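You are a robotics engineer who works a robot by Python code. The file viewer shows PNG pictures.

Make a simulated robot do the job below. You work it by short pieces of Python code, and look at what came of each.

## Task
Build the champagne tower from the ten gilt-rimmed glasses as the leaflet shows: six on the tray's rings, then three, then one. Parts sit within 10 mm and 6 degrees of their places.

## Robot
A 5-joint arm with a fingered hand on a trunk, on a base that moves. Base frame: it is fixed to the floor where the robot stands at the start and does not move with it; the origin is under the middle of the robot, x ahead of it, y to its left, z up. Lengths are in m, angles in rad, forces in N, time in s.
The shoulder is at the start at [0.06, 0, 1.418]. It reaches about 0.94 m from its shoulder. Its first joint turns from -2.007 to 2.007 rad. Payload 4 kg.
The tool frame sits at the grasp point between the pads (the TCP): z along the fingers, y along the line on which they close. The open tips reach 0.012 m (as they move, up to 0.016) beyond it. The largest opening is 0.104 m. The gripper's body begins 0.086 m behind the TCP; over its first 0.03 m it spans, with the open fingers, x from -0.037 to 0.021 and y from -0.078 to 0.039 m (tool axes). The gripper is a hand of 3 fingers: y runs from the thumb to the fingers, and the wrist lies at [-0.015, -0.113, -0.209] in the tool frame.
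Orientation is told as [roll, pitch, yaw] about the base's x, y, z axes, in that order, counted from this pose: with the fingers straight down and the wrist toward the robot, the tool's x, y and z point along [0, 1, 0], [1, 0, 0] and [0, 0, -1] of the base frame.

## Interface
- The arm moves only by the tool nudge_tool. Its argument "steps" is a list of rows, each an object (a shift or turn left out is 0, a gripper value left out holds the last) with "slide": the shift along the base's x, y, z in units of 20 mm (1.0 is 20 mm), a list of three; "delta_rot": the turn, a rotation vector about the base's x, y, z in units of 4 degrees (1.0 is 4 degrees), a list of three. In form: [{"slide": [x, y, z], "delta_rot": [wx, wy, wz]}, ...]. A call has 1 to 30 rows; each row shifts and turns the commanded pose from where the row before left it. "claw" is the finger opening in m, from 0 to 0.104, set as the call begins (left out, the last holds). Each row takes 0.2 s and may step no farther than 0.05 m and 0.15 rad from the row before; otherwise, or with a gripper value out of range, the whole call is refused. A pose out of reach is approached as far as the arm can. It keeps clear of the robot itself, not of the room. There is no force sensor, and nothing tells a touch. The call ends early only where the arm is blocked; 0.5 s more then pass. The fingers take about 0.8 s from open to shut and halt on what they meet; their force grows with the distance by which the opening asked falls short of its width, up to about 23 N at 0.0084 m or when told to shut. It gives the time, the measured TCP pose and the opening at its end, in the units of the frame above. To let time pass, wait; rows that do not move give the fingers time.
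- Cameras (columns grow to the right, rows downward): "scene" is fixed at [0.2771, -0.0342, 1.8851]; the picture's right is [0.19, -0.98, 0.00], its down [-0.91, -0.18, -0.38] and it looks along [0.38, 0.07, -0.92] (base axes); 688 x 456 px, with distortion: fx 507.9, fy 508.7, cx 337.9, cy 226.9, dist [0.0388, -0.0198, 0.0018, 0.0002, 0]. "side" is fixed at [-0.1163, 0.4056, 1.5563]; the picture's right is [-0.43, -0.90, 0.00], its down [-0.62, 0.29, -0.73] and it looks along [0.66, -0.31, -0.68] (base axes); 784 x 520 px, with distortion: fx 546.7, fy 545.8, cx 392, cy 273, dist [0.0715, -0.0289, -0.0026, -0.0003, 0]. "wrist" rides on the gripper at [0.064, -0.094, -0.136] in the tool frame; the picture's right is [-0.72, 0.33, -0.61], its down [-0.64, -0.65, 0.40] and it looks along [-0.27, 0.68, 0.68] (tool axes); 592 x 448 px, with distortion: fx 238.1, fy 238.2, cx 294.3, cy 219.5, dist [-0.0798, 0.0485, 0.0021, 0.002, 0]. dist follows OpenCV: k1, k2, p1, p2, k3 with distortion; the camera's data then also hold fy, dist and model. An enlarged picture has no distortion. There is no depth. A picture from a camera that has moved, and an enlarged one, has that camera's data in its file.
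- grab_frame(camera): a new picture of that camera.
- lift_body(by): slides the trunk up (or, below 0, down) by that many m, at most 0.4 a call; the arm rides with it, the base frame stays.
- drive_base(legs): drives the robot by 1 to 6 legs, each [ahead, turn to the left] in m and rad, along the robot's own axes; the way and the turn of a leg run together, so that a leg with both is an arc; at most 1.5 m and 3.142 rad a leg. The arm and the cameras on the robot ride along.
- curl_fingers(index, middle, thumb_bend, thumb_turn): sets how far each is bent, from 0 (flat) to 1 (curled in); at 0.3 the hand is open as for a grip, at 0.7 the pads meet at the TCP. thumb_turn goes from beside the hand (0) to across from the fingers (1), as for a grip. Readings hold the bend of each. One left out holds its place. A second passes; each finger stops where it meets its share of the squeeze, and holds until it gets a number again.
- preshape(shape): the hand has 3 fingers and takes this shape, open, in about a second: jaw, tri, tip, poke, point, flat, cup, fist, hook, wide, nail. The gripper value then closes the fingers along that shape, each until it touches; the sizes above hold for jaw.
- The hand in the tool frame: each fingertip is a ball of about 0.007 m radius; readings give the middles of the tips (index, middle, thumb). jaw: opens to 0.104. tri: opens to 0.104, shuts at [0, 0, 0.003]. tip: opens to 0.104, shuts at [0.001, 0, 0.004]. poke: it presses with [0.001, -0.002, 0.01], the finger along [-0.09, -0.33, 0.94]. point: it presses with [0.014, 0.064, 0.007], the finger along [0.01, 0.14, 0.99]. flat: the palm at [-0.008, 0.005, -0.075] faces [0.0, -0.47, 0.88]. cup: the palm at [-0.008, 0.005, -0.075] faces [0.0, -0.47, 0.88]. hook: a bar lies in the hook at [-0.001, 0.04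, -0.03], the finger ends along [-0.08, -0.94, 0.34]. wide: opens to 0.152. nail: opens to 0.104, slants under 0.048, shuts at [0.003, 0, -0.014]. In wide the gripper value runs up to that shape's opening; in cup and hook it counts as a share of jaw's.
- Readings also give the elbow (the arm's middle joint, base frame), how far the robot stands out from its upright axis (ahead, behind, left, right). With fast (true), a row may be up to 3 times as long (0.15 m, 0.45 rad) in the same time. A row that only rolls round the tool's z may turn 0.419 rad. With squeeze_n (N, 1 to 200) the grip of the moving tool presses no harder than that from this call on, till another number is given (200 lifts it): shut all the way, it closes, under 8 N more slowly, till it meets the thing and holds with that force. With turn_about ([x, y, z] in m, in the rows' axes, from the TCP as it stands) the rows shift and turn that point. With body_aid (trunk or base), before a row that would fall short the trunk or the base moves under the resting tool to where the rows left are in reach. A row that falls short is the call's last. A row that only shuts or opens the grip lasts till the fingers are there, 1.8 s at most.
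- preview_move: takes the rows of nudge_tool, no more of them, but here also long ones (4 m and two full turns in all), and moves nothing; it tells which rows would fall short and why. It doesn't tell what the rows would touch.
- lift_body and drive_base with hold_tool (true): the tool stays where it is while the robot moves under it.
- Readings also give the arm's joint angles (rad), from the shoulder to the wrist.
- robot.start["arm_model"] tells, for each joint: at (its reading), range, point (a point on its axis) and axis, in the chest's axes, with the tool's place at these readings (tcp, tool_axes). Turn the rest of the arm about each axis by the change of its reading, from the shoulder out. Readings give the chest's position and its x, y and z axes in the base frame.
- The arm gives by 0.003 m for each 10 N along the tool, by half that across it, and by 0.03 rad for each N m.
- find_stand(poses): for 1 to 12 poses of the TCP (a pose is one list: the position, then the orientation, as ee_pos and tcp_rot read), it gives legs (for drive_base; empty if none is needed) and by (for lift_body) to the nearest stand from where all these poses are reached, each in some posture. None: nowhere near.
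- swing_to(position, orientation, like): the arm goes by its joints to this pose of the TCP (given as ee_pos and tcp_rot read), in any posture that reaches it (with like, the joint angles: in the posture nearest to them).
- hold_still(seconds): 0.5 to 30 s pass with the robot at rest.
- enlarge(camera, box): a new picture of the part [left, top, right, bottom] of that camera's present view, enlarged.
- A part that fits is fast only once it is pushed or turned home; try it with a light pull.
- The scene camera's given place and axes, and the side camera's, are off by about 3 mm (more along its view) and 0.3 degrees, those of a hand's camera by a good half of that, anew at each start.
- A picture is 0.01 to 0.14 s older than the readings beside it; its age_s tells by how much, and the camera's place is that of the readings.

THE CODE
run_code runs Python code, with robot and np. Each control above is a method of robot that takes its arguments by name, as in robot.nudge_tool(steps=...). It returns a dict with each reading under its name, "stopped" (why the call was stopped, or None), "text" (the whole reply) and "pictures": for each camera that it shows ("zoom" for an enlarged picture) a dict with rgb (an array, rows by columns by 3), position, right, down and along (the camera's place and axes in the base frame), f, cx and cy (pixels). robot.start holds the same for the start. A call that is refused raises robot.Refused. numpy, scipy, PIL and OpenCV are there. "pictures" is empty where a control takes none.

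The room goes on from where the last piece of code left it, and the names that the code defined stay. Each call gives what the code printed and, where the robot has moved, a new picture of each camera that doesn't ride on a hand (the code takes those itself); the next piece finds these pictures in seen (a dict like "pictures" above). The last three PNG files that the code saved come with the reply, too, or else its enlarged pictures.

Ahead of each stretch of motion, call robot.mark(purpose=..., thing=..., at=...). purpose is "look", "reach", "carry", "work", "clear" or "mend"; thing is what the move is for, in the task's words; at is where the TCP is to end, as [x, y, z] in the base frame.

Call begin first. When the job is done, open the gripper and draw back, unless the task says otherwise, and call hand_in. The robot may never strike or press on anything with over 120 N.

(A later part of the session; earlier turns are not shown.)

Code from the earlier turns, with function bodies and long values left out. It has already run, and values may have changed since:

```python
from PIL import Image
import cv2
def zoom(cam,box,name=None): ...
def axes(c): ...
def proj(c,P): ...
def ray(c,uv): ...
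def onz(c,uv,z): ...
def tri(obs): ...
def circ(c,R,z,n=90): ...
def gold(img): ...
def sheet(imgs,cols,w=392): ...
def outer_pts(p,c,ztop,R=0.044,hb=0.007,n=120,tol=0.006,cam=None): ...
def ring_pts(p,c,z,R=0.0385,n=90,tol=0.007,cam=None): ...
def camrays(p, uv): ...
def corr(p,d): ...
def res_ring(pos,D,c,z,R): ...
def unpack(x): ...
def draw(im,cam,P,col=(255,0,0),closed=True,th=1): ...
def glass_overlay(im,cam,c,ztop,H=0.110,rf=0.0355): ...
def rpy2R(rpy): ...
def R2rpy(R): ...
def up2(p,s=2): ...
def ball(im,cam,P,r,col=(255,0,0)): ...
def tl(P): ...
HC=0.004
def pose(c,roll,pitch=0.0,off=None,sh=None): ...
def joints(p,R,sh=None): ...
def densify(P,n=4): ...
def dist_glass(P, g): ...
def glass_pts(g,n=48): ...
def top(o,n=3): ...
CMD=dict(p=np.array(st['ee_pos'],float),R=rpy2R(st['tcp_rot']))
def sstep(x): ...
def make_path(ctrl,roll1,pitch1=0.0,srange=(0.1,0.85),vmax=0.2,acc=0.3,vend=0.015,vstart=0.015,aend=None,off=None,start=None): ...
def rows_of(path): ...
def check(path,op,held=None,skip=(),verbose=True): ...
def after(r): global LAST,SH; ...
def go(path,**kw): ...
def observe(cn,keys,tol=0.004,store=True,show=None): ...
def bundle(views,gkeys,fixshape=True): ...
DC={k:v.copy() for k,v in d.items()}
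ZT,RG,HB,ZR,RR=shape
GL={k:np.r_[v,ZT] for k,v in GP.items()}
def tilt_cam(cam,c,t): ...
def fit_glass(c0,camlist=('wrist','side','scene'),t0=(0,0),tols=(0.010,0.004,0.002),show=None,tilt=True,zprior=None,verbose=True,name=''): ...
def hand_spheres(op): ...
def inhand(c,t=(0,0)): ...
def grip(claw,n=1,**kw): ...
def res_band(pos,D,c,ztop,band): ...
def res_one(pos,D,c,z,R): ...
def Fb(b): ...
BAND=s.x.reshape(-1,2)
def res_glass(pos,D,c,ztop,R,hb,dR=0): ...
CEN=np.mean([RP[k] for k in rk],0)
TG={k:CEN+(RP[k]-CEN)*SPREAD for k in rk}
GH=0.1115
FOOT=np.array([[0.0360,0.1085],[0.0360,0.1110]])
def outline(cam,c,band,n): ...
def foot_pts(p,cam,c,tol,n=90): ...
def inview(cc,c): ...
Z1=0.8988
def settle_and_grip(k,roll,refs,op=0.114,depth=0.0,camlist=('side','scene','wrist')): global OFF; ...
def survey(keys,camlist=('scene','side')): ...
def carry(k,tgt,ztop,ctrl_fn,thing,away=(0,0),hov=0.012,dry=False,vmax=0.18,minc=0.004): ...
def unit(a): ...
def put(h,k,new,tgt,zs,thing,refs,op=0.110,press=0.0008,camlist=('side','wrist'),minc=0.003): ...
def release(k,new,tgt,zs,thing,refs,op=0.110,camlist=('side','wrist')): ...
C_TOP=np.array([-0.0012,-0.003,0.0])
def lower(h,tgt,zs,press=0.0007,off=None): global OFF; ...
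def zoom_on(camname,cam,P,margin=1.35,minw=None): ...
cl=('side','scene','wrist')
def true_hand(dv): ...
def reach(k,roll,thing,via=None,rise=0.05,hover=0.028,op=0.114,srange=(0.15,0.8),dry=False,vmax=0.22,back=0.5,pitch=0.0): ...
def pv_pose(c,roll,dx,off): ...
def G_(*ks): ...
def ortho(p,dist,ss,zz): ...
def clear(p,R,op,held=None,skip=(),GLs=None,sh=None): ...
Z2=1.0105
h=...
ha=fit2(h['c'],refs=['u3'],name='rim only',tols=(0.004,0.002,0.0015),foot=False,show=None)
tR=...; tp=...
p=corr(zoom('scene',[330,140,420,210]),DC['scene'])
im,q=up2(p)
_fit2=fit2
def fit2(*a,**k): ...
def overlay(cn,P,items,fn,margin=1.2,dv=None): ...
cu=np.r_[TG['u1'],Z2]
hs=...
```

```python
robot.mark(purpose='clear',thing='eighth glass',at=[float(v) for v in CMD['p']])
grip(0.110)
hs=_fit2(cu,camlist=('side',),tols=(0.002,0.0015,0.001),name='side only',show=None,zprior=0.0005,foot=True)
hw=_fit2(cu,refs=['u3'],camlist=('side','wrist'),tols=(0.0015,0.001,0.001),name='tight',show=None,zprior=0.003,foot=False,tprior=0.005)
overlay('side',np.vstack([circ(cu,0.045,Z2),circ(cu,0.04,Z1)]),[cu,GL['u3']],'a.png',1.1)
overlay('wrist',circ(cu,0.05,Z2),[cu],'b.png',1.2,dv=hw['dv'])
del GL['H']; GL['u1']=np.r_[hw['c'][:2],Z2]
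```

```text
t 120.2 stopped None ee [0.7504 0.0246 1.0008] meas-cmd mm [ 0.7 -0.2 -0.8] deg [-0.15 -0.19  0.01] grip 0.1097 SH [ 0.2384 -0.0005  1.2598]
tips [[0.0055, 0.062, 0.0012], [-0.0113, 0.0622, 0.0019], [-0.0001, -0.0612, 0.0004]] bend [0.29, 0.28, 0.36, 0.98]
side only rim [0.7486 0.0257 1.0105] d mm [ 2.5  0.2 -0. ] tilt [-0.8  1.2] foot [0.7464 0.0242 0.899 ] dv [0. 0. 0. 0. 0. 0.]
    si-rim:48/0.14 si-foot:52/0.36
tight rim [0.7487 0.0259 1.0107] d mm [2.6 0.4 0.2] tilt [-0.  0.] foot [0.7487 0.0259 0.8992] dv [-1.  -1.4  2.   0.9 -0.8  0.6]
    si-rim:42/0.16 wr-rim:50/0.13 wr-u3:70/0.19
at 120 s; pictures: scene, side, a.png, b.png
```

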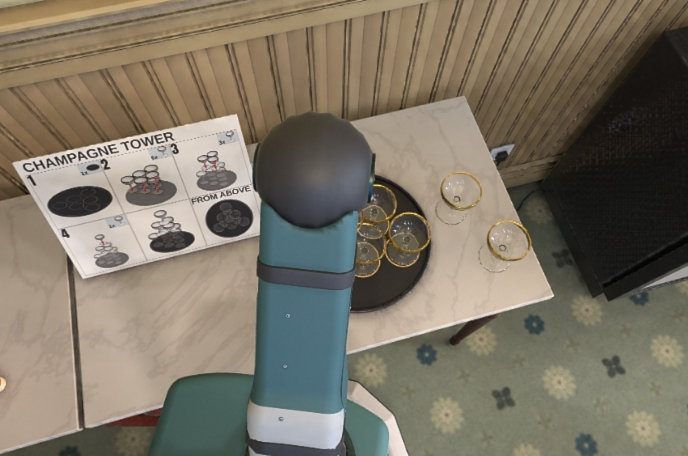

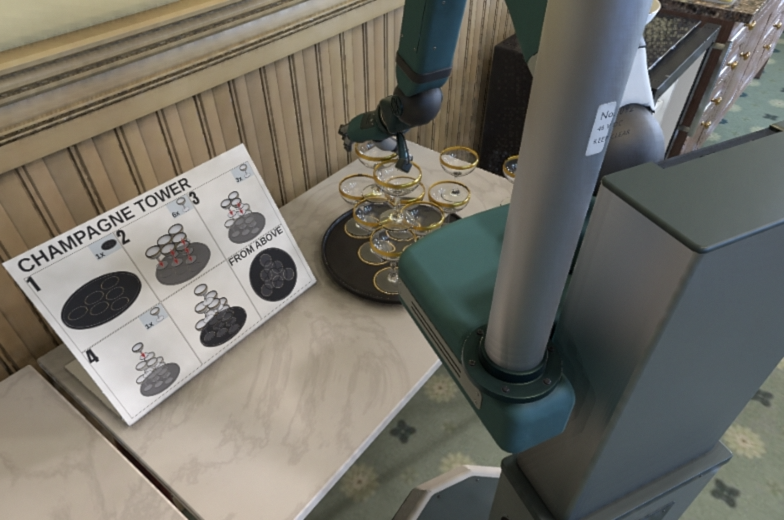

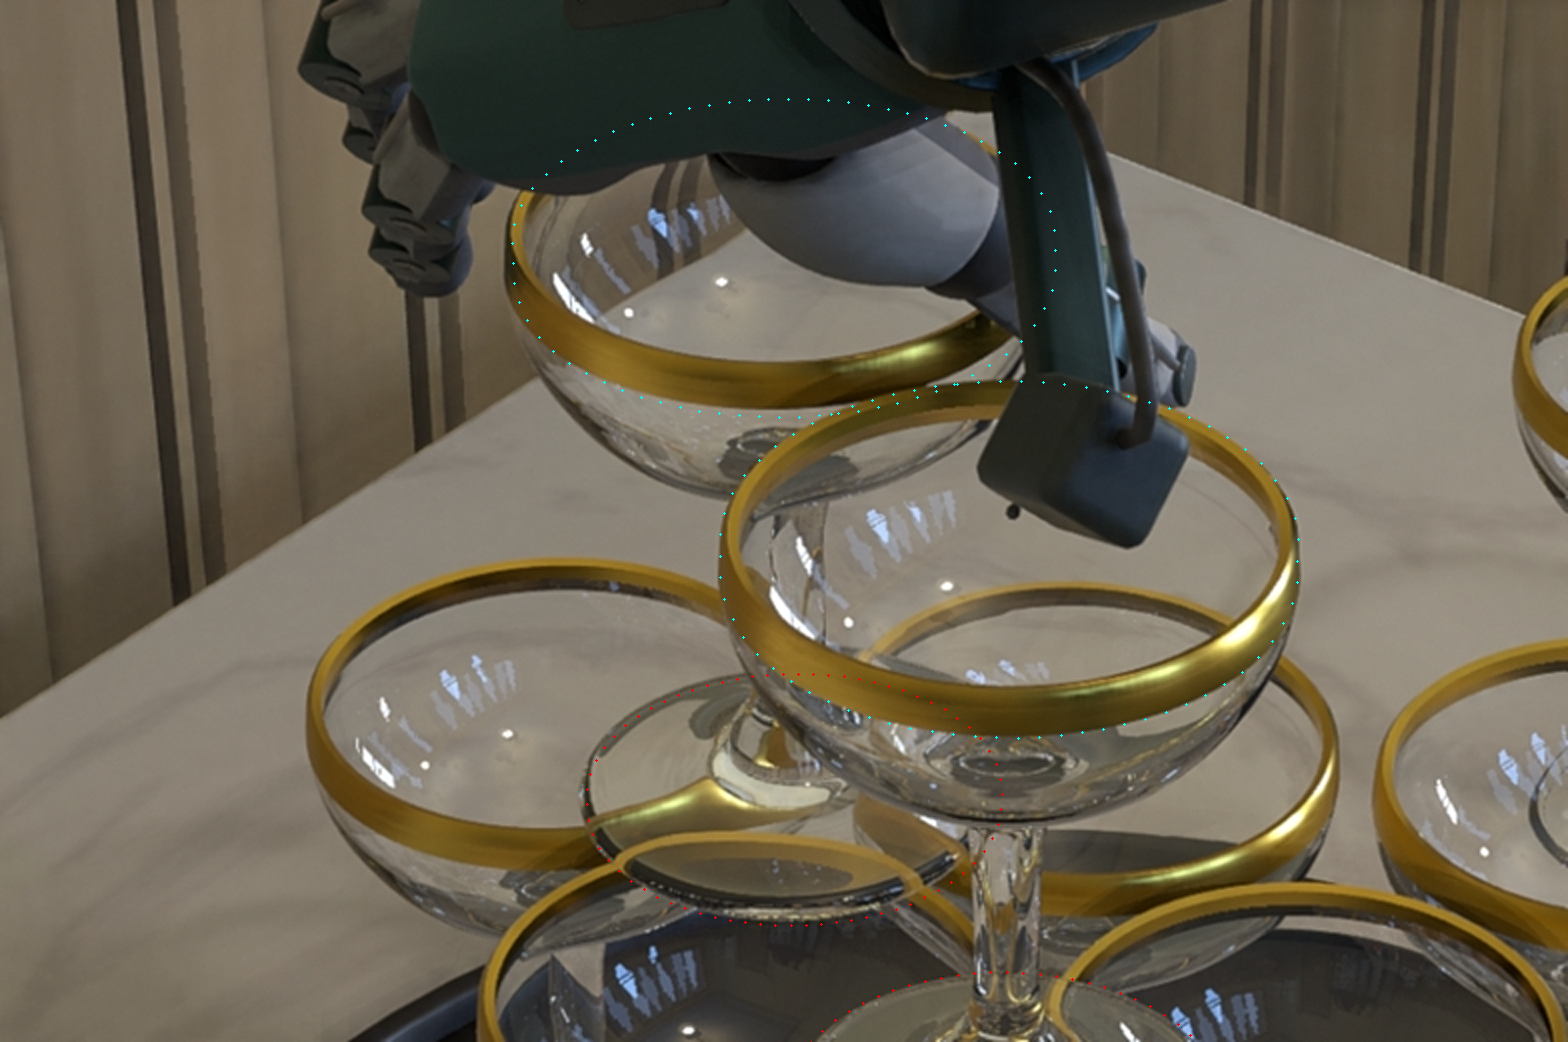

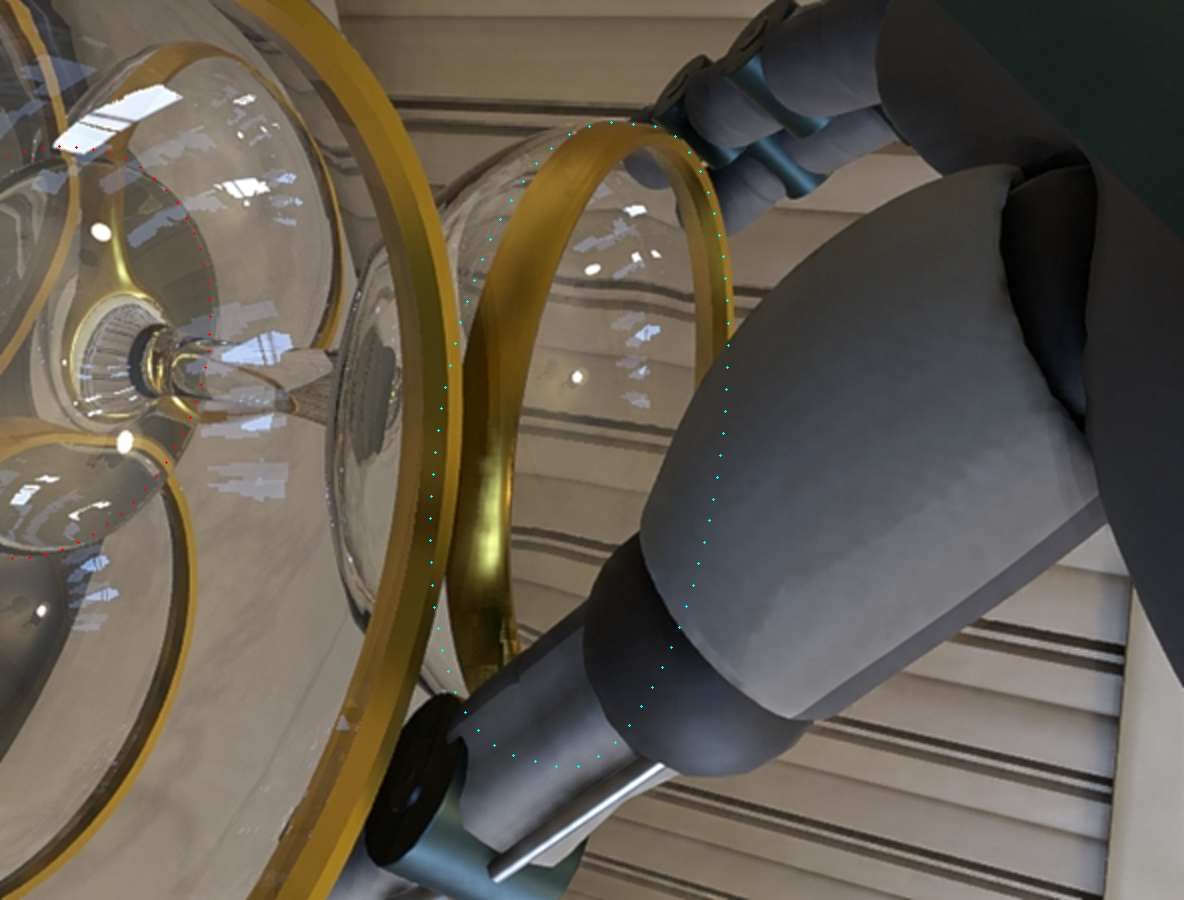

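```python
C_T=C_TOP
if reach('I',0,'ninth glass',back=0.0,via=[(0.79,-0.12,1.09),(0.814,-0.206,1.03)],srange=(0.2,0.75)):
    h=settle_and_grip('I',0,['p1','p2','p3'])
survey(['p1','p2','p3','p4','p5','p6','u3','u1']);
for k in ('u1','u3'):
    _fit2(GL[k],camlist=('side','scene'),tols=(0.003,0.0015,0.001),name=k,show='c.png' if k=='u1' else None,zprior=0.002,foot=False)
```

```text
19 rows; clearances mm: [('u1:idx', 4.9, 0), ('u3:thumb', 9.8, 0), ('I:thumb', 22.0, 18), ('p3:thumb', 47.6, 18), ('J:thumb', 88.7, 18)]
every row is in reach

t 124.4 stopped None ee [ 0.817  -0.2067  0.9137] meas-cmd mm [ 0.1 -0.9 -1.9] deg [-0.05  0.2   0.04] grip 0.1097 SH [ 0.2385 -0.0005  1.2599]
check I rim [ 0.8134 -0.2058  0.8915] d mm [-0.2  0.1 -0.1] tilt [-0.2  0.2] foot [ 0.8131 -0.2061  0.78  ] dv [-0.2  1.5  0.1 -1.2 -0.4 -0. ]
    si-rim:106/0.12 wr-rim:66/0.10
4 rows; clearances mm: [('I:thumb', 7.7, 3), ('p3:thumb', 44.0, 2), ('J:thumb', 84.4, 3), ('p2:thumb', 100.1, 2), ('p5:cam', 131.3, 3)]
t 125.4 stopped None ee [ 0.8175 -0.2066  0.8861] meas-cmd mm [ 0.6 -0.8 -1.5] deg [-0.07  0.15  0.05] grip 0.1097 SH [ 0.2385 -0.0006  1.2599]
t 126.7 stopped None ee [ 0.8153 -0.2062  0.8862] meas-cmd mm [-1.6 -0.4 -1.4] deg [-0.05  0.2   0.05] grip 0.0833 SH [ 0.2382 -0.0005  1.2599]
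tips [[0.0062, 0.0457, 0.0039], [-0.0112, 0.0468, 0.0044], [0.0, -0.0484, 0.0035]] bend [0.4, 0.4, 0.37, 0.98]
gripped rim [ 0.8123 -0.2051  0.8914] d mm [-1.3  0.7 -0.2] tilt [-0.3  0.4] foot [ 0.8116 -0.2056  0.7799] dv [-0.   1.5  0.1 -1.  -0.2  0. ]
    si-rim:93/0.16 wr-rim:58/0.15
OFF [-1.0419 -4.4919  0.2171]
survey  p1:[-0.   0.2](n223,0.35) p2:[-0.2 -0.2](n208,0.43) p3:[ 0.3 -0.3](n120,0.18) p4:[-0.1  0.4](n218,0.46) p5:[-0.  -0.5](n186,0.34) p6:[-0.8  0.3](n220,0.32) u3:[-0.1  0.4](n235,0.36) u1:[-0.7  0.6](n238,0.27)
u1 rim [0.7473 0.0266 1.0115] d mm [-1.4  0.7  1. ] tilt [ 0.1 -0.1] foot [0.7476 0.0268 0.9   ] dv [0. 0. 0. 0. 0. 0.]
    si-rim:111/0.22 sc-rim:117/0.07
u3 rim [0.6497 0.0316 1.0114] d mm [-0.8  0.6  0.9] tilt [ 0.2 -0.1] foot [0.6498 0.032  0.8999] dv [0. 0. 0. 0. 0. 0.]
    si-rim:117/0.12 sc-rim:102/0.10
at 127 s; pictures: scene, side, a.png, b.png, c.png
```

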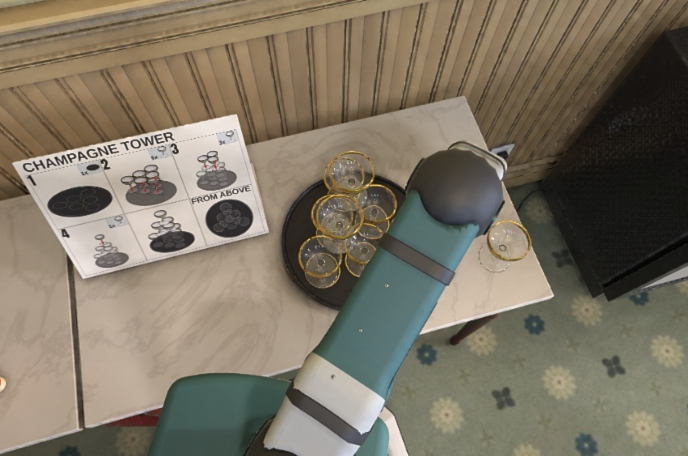

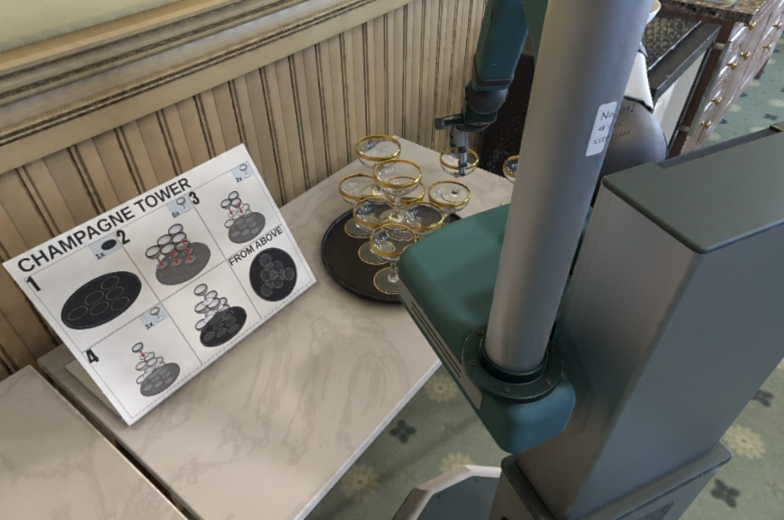

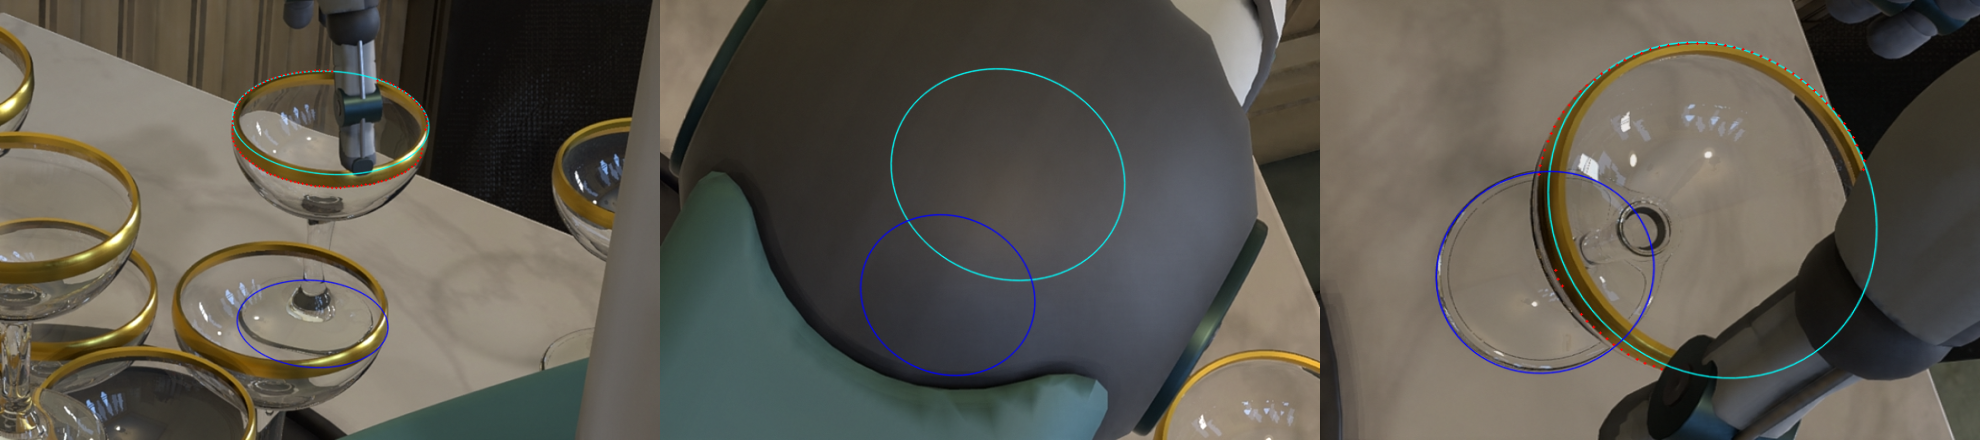

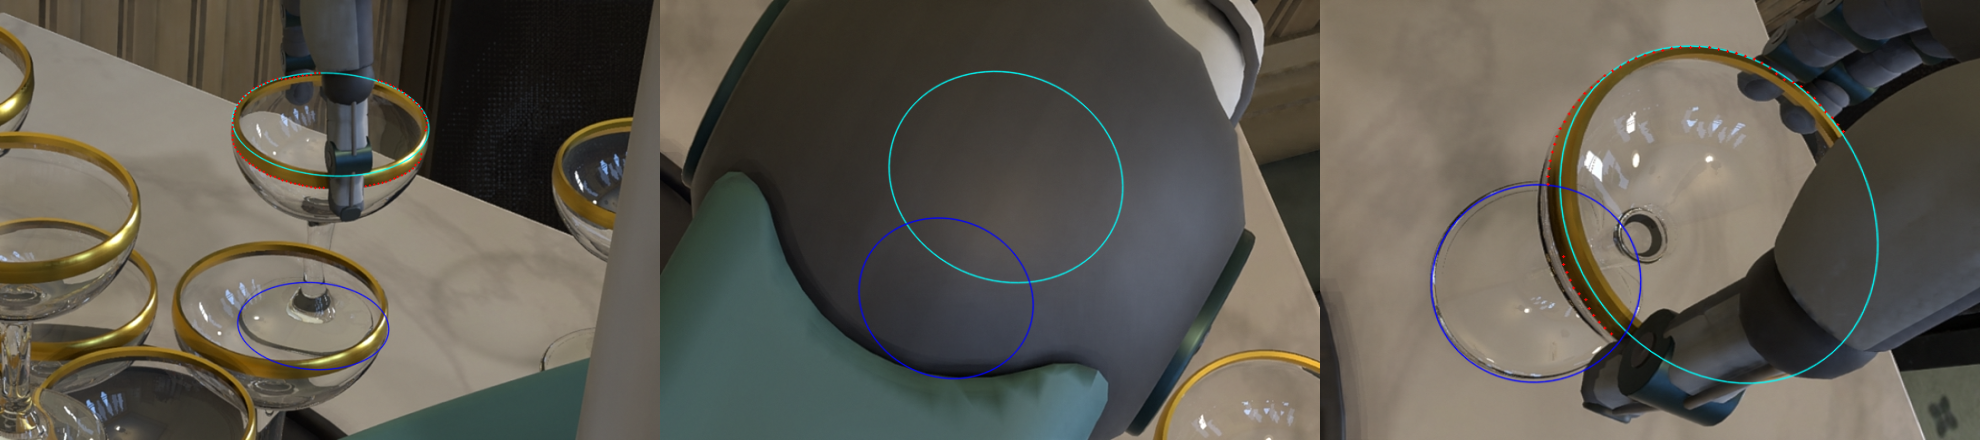

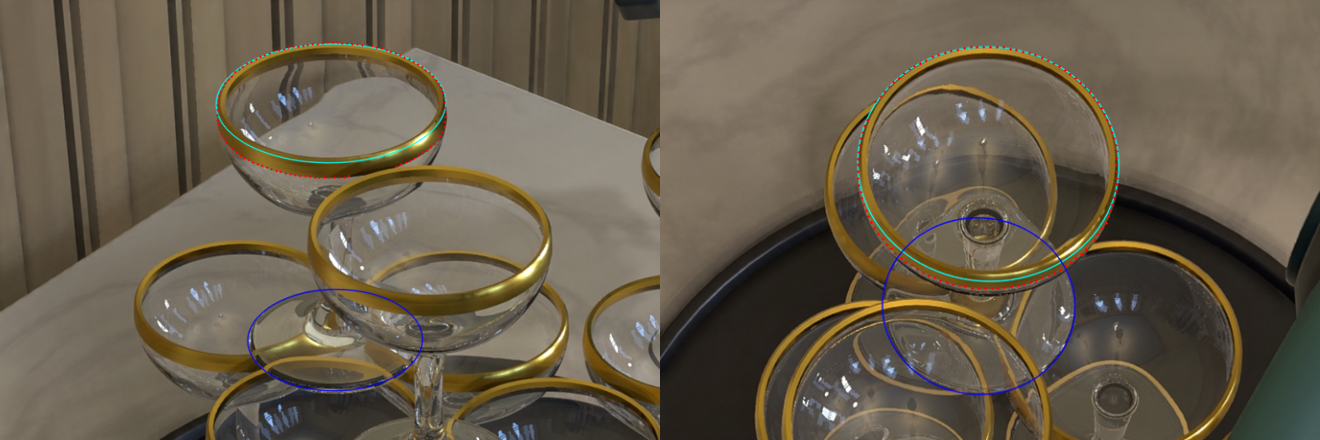

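```python
Z2=1.0113; GL['u1']=np.array([0.7473,0.0266,Z2]); GL['u3']=np.array([0.6497,0.0316,Z2])
for k,v in survey(['p1','p2','p4','p6'],camlist=('scene',)).items(): pass
c=carry('I',TG['u2'],Z2,lambda c0,c1:[c0+(0,0,0.04),c0+(-0.005,0.002,0.11),c0+(-0.03,0.02,0.17),c1+(0.02,-0.05,0.04),c1+(0.0,-0.01,0.015)],'ninth glass to the second tier',away=(0.0,-0.006),hov=0.013)
if c is not None:
    h=_fit2(c,refs=['u1','u3','p1','p5'],name='held',tols=(0.008,0.005,0.003,0.0015,0.001),camlist=cl,foot=False); print('target',TG['u2'],Z1)
    hf=_fit2(h['c'],refs=['u1','u3'],name='with foot',tols=(0.002,0.0015,0.001),camlist=('side','wrist'),foot=True,show='b.png',t0=h['t'])
```

```text
survey  p1:[-0.3  0.3](n117,0.21) p2:[-0.2 -0.2](n117,0.31) p4:[-0.5  0.8](n112,0.38) p6:[-1.   0.4](n119,0.25)
15 rows; clearances mm: [('p5:held', 13.8, 14), ('p2:held', 13.8, 14), ('p3:held', 13.9, 14), ('u1:held', 14.2, 14), ('u3:held', 15.4, 14)]
every row is in reach
t 130.2 stopped None ee [ 0.6984 -0.0602  1.0189] meas-cmd mm [ 0.2 -0.5 -1.6] deg [-0.    0.35 -0.19] grip 0.0814 SH [ 0.2385 -0.0006  1.2598]
[[0.0062, 0.0457, 0.0039], [-0.0112, 0.0468, 0.0044], [0.0, -0.0484, 0.0035]]
held rim [ 0.6949 -0.0593  1.0242] d mm [ 1.3  0.7 -0.1] tilt [-0.4  0.9] foot [ 0.6931 -0.0601  0.9127] dv [-1.   1.1  0.9  0.6 -0.3 -1.1]
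    si-rim:89/0.22 wr-rim:64/0.11 wr-u1:118/0.17 wr-u3:82/0.19 wr-p1:44/0.17 wr-p5:73/0.16
target [ 0.6936 -0.054 ] 0.8988
with foot rim [ 0.6951 -0.0594  1.0241] d mm [ 0.2 -0.1 -0.1] tilt [-0.1  0.5] foot [ 0.6942 -0.0596  0.9126] dv [-0.6  0.6  0.7 -1.5 -1.7 -2.1]
    si-rim:82/0.15 si-foot:64/0.46 wr-rim:63/0.15 wr-foot:30/0.58 wr-u1:118/0.15 wr-u3:82/0.16
at 130 s; pictures: scene, side, a.png, b.png
```

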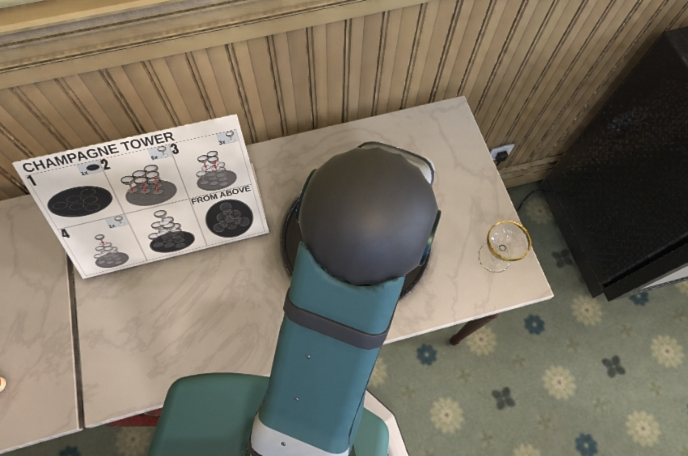

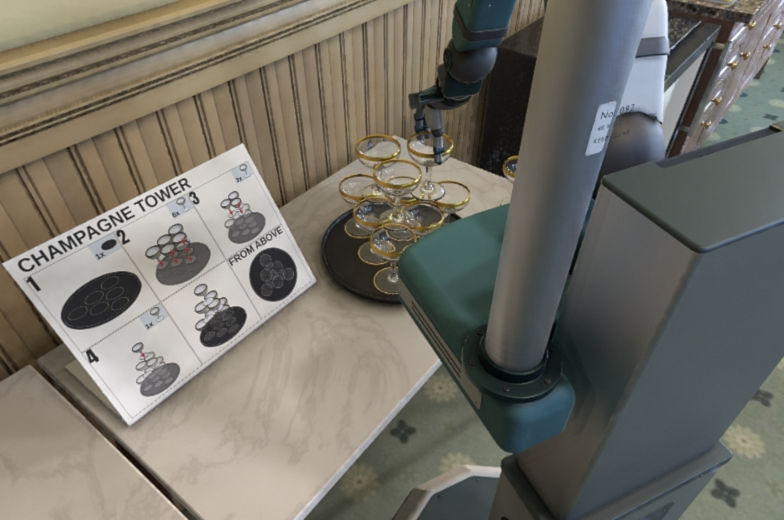

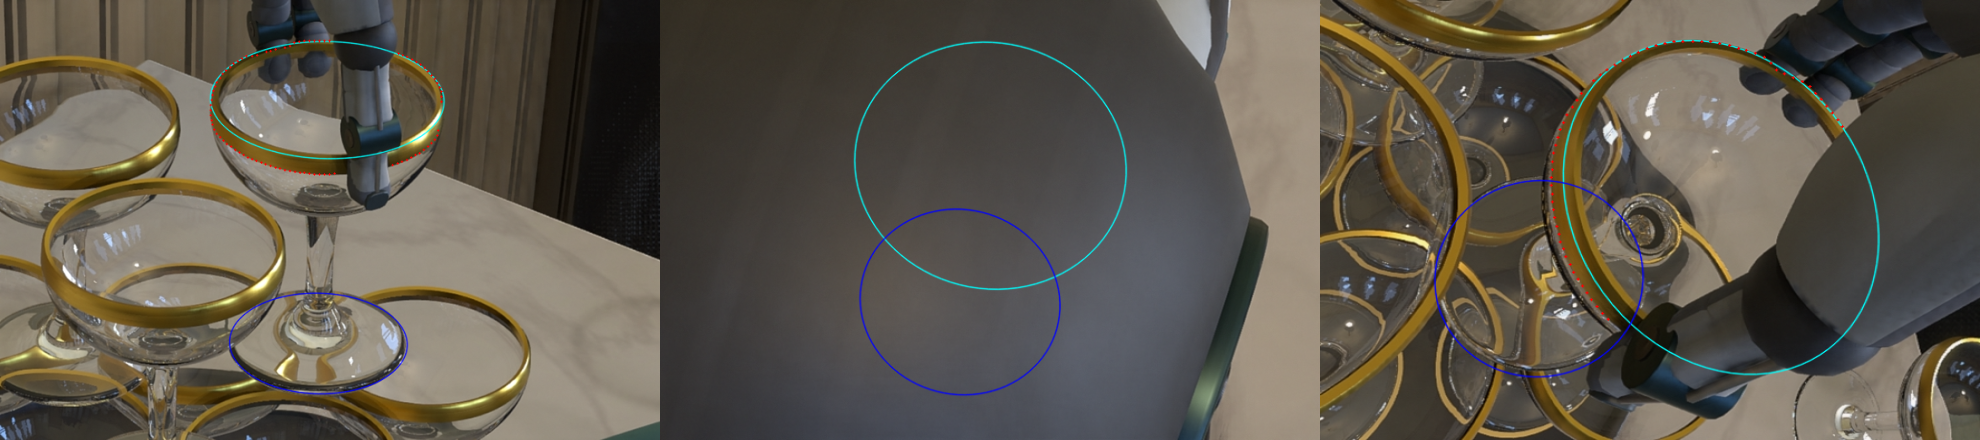

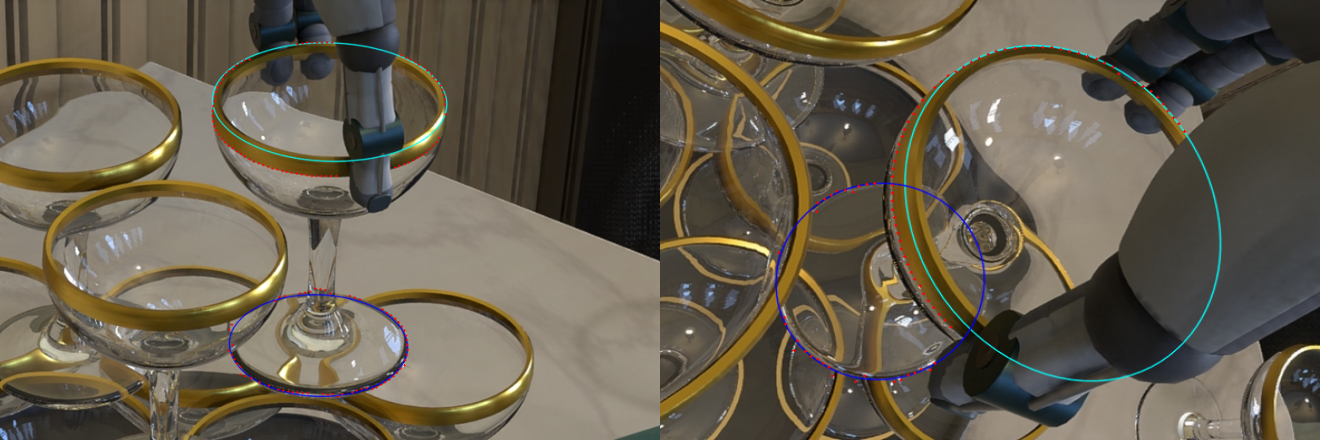

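```python
h3=put(hf,'I','u2',TG['u2'],Z2-GH,'ninth glass',['u1','u3'],op=0.112,press=0.0007)
survey(['p1','p2','p3','p4','p5','p6','u3','u1'],camlist=('side',));
```

```text
move mm [ -1.5   5.4 -13.5] roll,pitch change [ 0.2 -0.4]
5 rows; clearances mm: [('u3:thumb', 24.3, 4), ('u1:idx', 30.2, 4), ('p2:mid', 93.9, 4), ('p5:thumb', 95.4, 4), ('p3:mid', 96.1, 4)]
t 131.3 stopped None ee [ 0.6968 -0.0558  1.0061] meas-cmd mm [ 0.1 -1.6 -0.9] deg [-0.09  0.22 -0.18] grip 0.0814 SH [ 0.2385 -0.0005  1.2599]
down rim [ 0.6934 -0.0536  1.0118] d mm [-0.2  0.4  0.5] tilt [-0.3  0.6] foot [ 0.6923 -0.0542  0.9003] dv [-1.9 -0.1  0.8 -1.9 -2.8 -0.7]
    si-rim:87/0.24 wr-rim:65/0.11 wr-u1:119/0.20 wr-u3:89/0.15
foot error mm [-1.3 -0.2  0.5] open clearance [('u3:thumb', 24.2), ('u1:idx', 32.6), ('p2:mid', 99.5)]
t 132.5 stopped None ee [ 0.6979 -0.0548  1.0054] meas-cmd mm [ 1.2 -0.6 -1.6] deg [-0.09  0.22 -0.18] grip 0.1107 SH [ 0.2384 -0.0005  1.2598]
tips [[0.0059, 0.0637, 0.0009], [-0.0106, 0.0622, 0.0025], [-0.0003, -0.064, 0.0001]] bend [0.29, 0.28, 0.37, 0.98]
free rim [ 0.6936 -0.0534  1.0118] d mm [0.  0.6 0.5] tilt [-0.3  0.4] foot [ 0.6928 -0.0541  0.9003] dv [-1.   0.   0.6 -1.5 -2.1 -1.3]
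    si-rim:83/0.20 wr-rim:69/0.09 wr-u1:119/0.18 wr-u3:90/0.16
error mm [0.  0.6 0.5]
survey  p1:[ 0.3 -0.2](n106,0.15) p2:[1.2 0.3](n79,2.03) p3:[ 0.3 -0.2](n108,0.16) p4:[ 0.2 -0. ](n104,0.38) p5:[ 0.1 -0.4](n110,0.38) p6:[-0.4  0.1](n101,0.24) u3:[ 0.1 -0.2](n113,0.16) u1:[ 0.3 -0.4](n118,0.22)
at 133 s; pictures: scene, side, a.png, b.png
```

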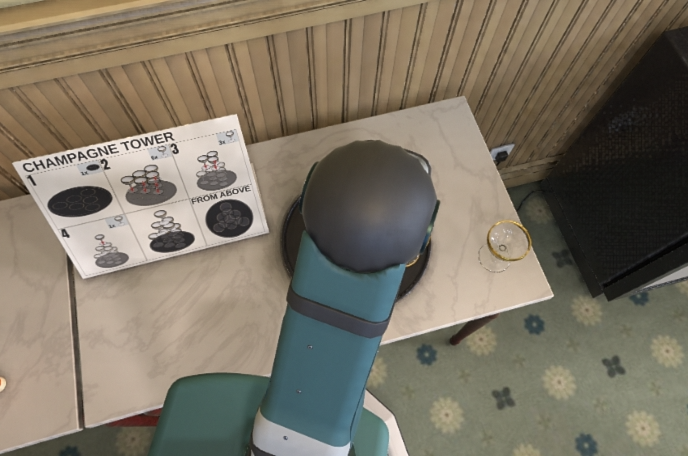

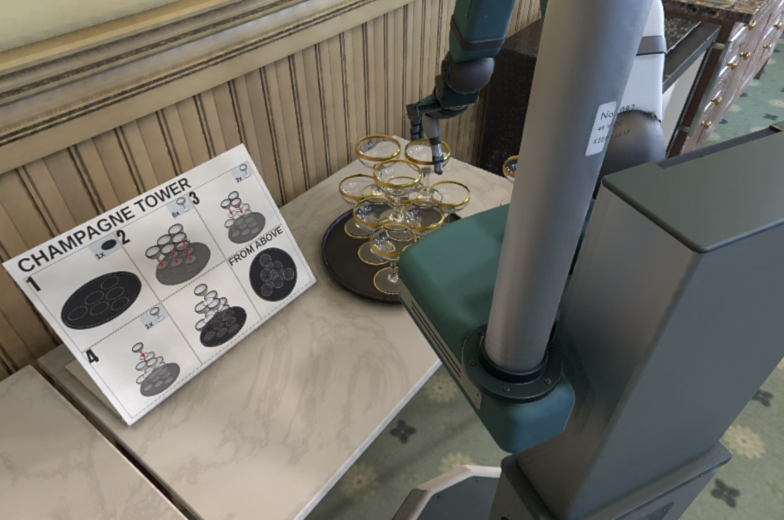

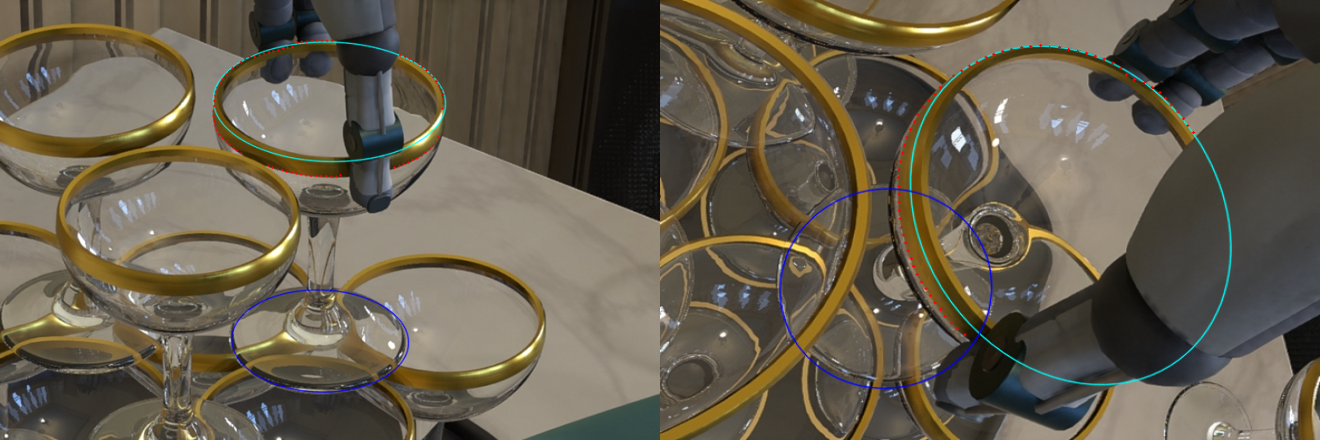

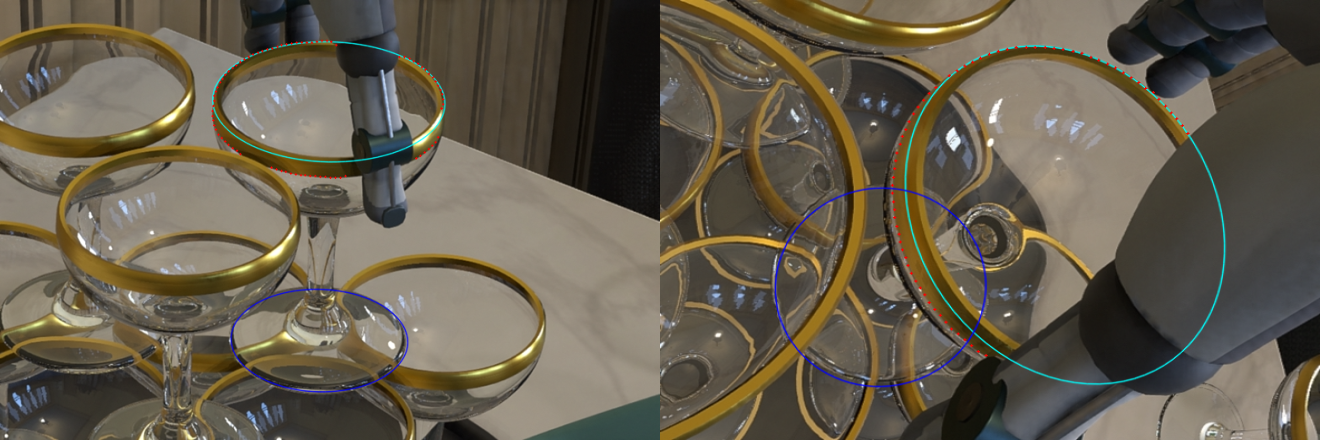

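```python
if reach('J',0,'tenth glass',back=0.0,via=[(0.705,-0.2,1.09),(0.717,-0.315,1.04)]):
    h=settle_and_grip('J',0,[],camlist=cl)
survey(['p1','p2','p3','p4','p5','p6','u3','u1','u2']);
U={}
for k in ('u1','u2','u3'):
    U[k]=_fit2(GL[k],camlist=('side','scene'),tols=(0.003,0.0015,0.001),name=k,show=None,zprior=0.002,foot=False)
```

```text
15 rows; clearances mm: [('u2:thumb', 8.9, 0), ('J:thumb', 22.0, 14), ('u3:thumb', 24.7, 0), ('u1:idx', 33.7, 0), ('J:mid', 103.7, 10)]
every row is in reach

t 135.8 stopped None ee [ 0.72   -0.3162  0.9135] meas-cmd mm [-0.1 -0.6 -2.1] deg [ 0.08  0.22 -0.07] grip 0.1107 SH [ 0.2385 -0.0007  1.2598]
check J rim [ 0.717  -0.315   0.8914] d mm [ 0.  -0.1 -0.2] tilt [-0.6  0.5] foot [ 0.716  -0.3162  0.7799] dv [-0.6  1.7 -0.3 -1.4 -0.5 -0.1]
    si-rim:45/0.09 wr-rim:80/0.07
4 rows; clearances mm: [('J:thumb', 7.7, 3), ('p3:cam', 112.9, 3), ('p3:thumb', 117.4, 2), ('wall', 398.3, 0), ('leaf', 426.0, 3)]
t 136.9 stopped None ee [ 0.7215 -0.3164  0.8866] meas-cmd mm [ 1.4 -0.8 -1. ] deg [ 0.08  0.22 -0.08] grip 0.1107 SH [ 0.2384 -0.0006  1.2598]
t 138.3 stopped None ee [ 0.7211 -0.3161  0.8869] meas-cmd mm [ 1.  -0.5 -0.7] deg [ 0.08  0.22 -0.08] grip 0.0838 SH [ 0.2383 -0.0005  1.2599]
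tips [[0.0055, 0.0469, 0.0034], [-0.0115, 0.0457, 0.0046], [0.0001, -0.049, 0.0032]] bend [0.39, 0.4, 0.37, 0.98]
gripped rim [ 0.7178 -0.3156  0.8913] d mm [ 0.8 -0.7 -0.3] tilt [-1.7  1.4] foot [ 0.7151 -0.3188  0.7799] dv [-0.   1.5  0.1 -1.1 -0.  -0.1]
    si-rim:44/0.08 wr-rim:68/0.10
OFF [-1.4172 -1.9687  0.3351]
survey  p1:[-0.1  0.2](n222,0.33) p2:[-1.  -0.6](n190,1.56) p3:[ 0.  -0.1](n227,0.24) p4:[-0.2  0.4](n216,0.47) p5:[-0.1 -0.5](n226,0.40) p6:[-0.7  0.3](n220,0.34) u3:[ 0.1 -0. ](n228,0.16) u1:[ 0.2 -0.1](n237,0.15) u2:[ 0.9 -0.2](n239,0.21)
u1 rim [0.7473 0.0265 1.0115] d mm [ 0.  -0.1  0.2] tilt [ 0.1 -0.1] foot [0.7476 0.0267 0.9   ] dv [0. 0. 0. 0. 0. 0.]
    si-rim:111/0.22 sc-rim:117/0.06
u2 rim [ 0.6942 -0.0535  1.0117] d mm [ 0.6 -0.1  0.4] tilt [-0.2 -0.2] foot [ 0.6947 -0.0539  0.9002] dv [0. 0. 0. 0. 0. 0.]
    si-rim:112/0.13 sc-rim:117/0.12
u3 rim [0.6497 0.0316 1.0114] d mm [ 0.  -0.   0.1] tilt [ 0.2 -0.1] foot [0.6499 0.0319 0.8999] dv [0. 0. 0. 0. 0. 0.]
    si-rim:112/0.16 sc-rim:101/0.13
at 138 s; pictures: scene, side, a.png, b.png
```

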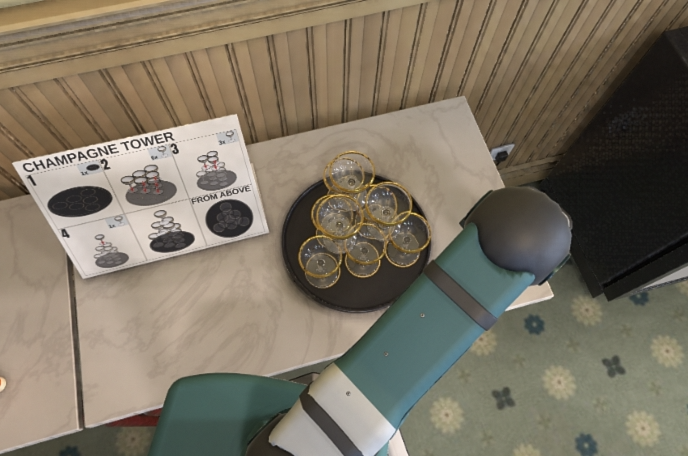

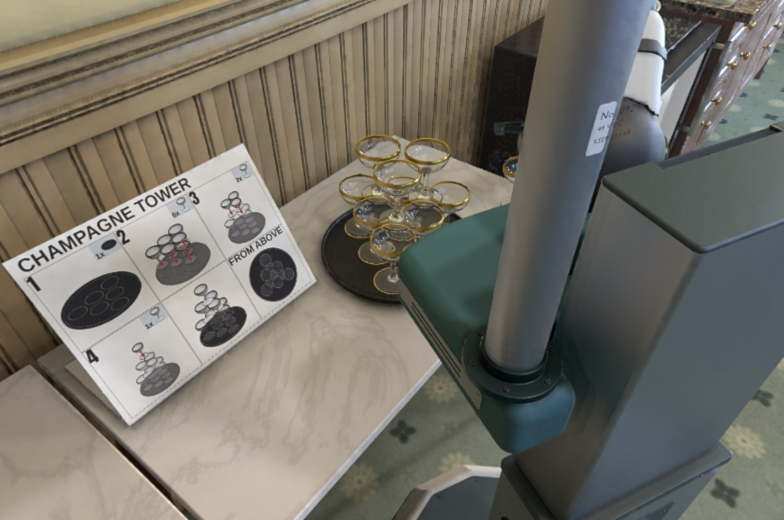

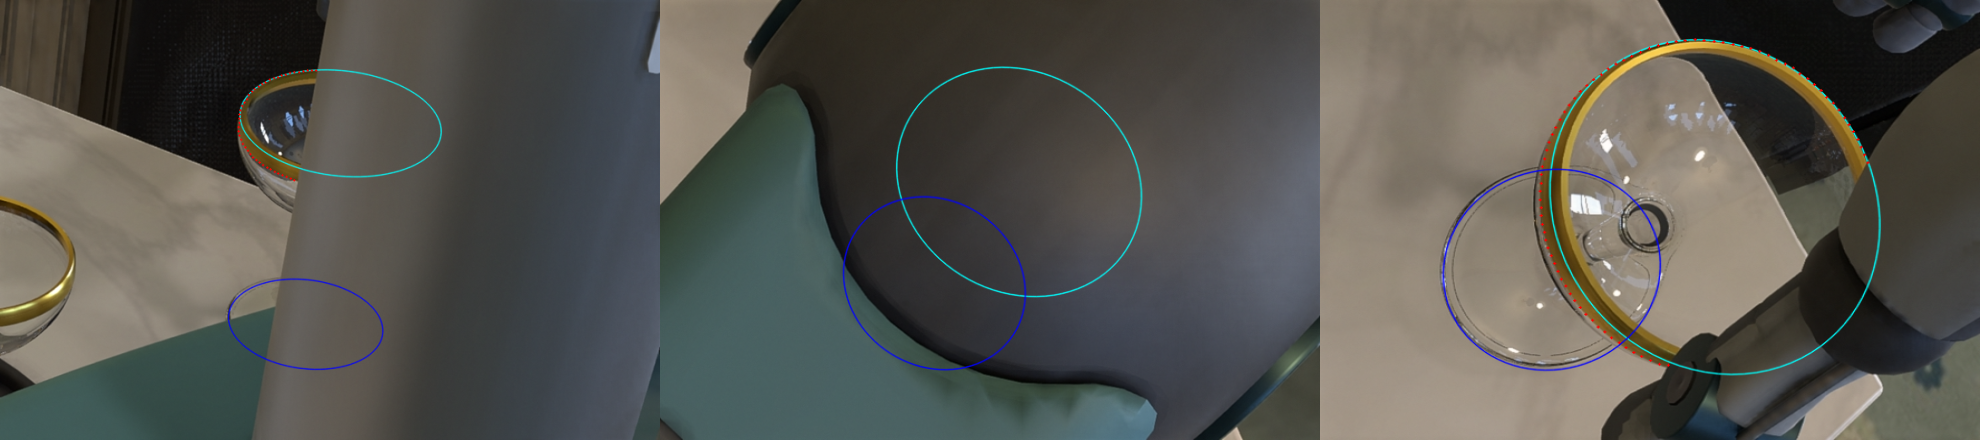

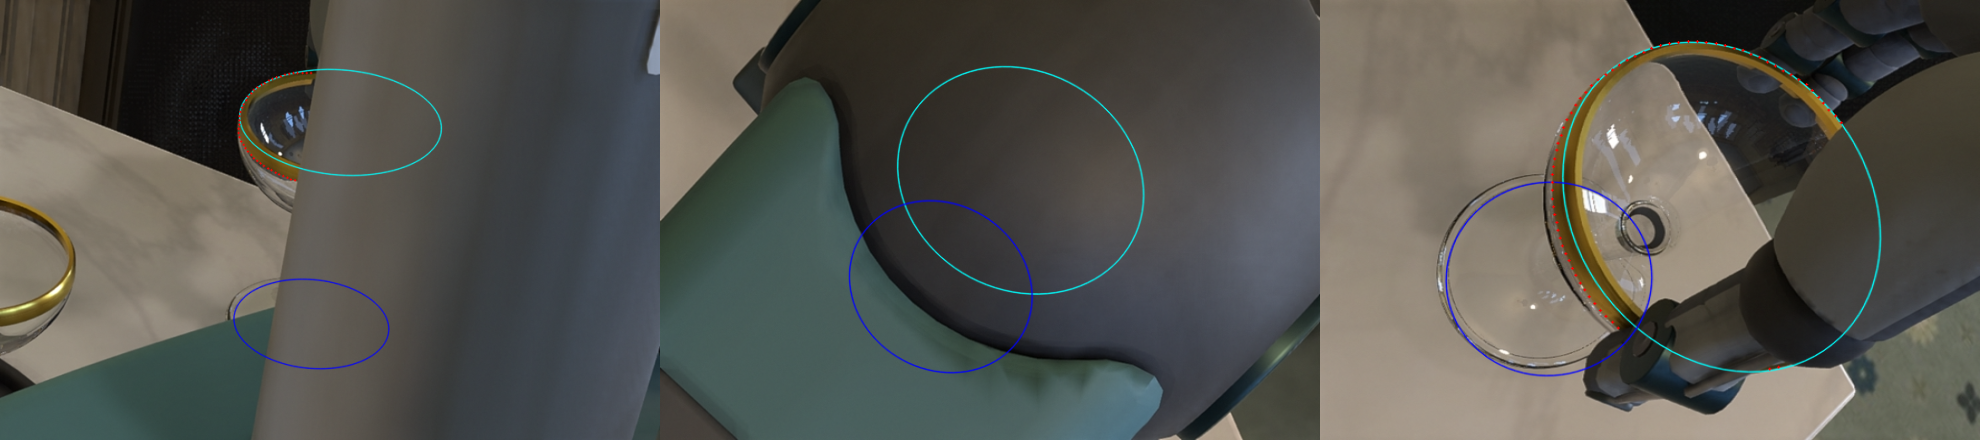

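```python
OFF=np.array([-0.0012,-0.003,0.0])
for k in U: GL[k]=U[k]['c'].copy()
Z2=1.0115; Z3=Z2+0.1122
TG['top']=(np.mean([GL[k][:2] for k in U],0)+CEN)/2; print(TG['top'])
c=carry('J',TG['top'],Z3,lambda c0,c1:[c0+(0,0,0.05),c0+(0,0.005,0.16),c0+(-0.005,0.05,0.28),c1+(0.005,-0.13,0.045),c1+(0,-0.015,0.035),c1+(0,0,0.015)],'tenth glass to the top',hov=0.013)
if c is not None:
    h=_fit2(c,refs=['u1','u3','u2'],name='held',tols=(0.008,0.005,0.003,0.0015,0.001),camlist=('side','wrist'),foot=False); print('target',TG['top'],Z3)
    hf=_fit2(h['c'],refs=['u1','u3'],name='with foot',tols=(0.002,0.0015,0.001),camlist=('side','wrist'),foot=True,show='b.png',t0=h['t'])
```

```text
[0.697  0.0012]
22 rows; clearances mm: [('u2:held', 13.0, 21), ('u1:held', 13.3, 21), ('u3:held', 13.3, 21), ('u1:mid', 106.7, 21), ('u3:thumb', 107.9, 21)]
every row is in reach
t 143.1 stopped None ee [0.6994 0.0011 1.1316] meas-cmd mm [-0.6 -1.3 -1.1] deg [-0.17  0.12  0.1 ] grip 0.0829 SH [ 0.2385 -0.0005  1.2598]
[[0.0057, 0.0466, 0.0048], [-0.0115, 0.0457, 0.0046], [0.0001, -0.049, 0.0032]]
held rim [0.697  0.0009 1.1357] d mm [-0.  -0.4 -1. ] tilt [-0.7  0.3] foot [ 0.6965 -0.0006  1.0242] dv [-0.4  1.   0.  -1.  -1.1 -1.4]
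    si-rim:90/0.17 wr-rim:64/0.10 wr-u1:64/0.15 wr-u3:102/0.07 wr-u2:54/0.06
target [0.697  0.0012] 1.1237000000000001
with foot rim [0.6973 0.0008 1.1356] d mm [ 0.3 -0.1 -0.1] tilt [-0.7  0.1] foot [ 0.6971 -0.0006  1.0241] dv [-0.2  0.9  0.1 -1.1 -1.8 -1.6]
    si-rim:86/0.17 si-foot:79/0.73 wr-rim:64/0.12 wr-foot:33/0.45 wr-u1:62/0.13 wr-u3:104/0.06
at 143 s; pictures: scene, side, a.png, b.png
```

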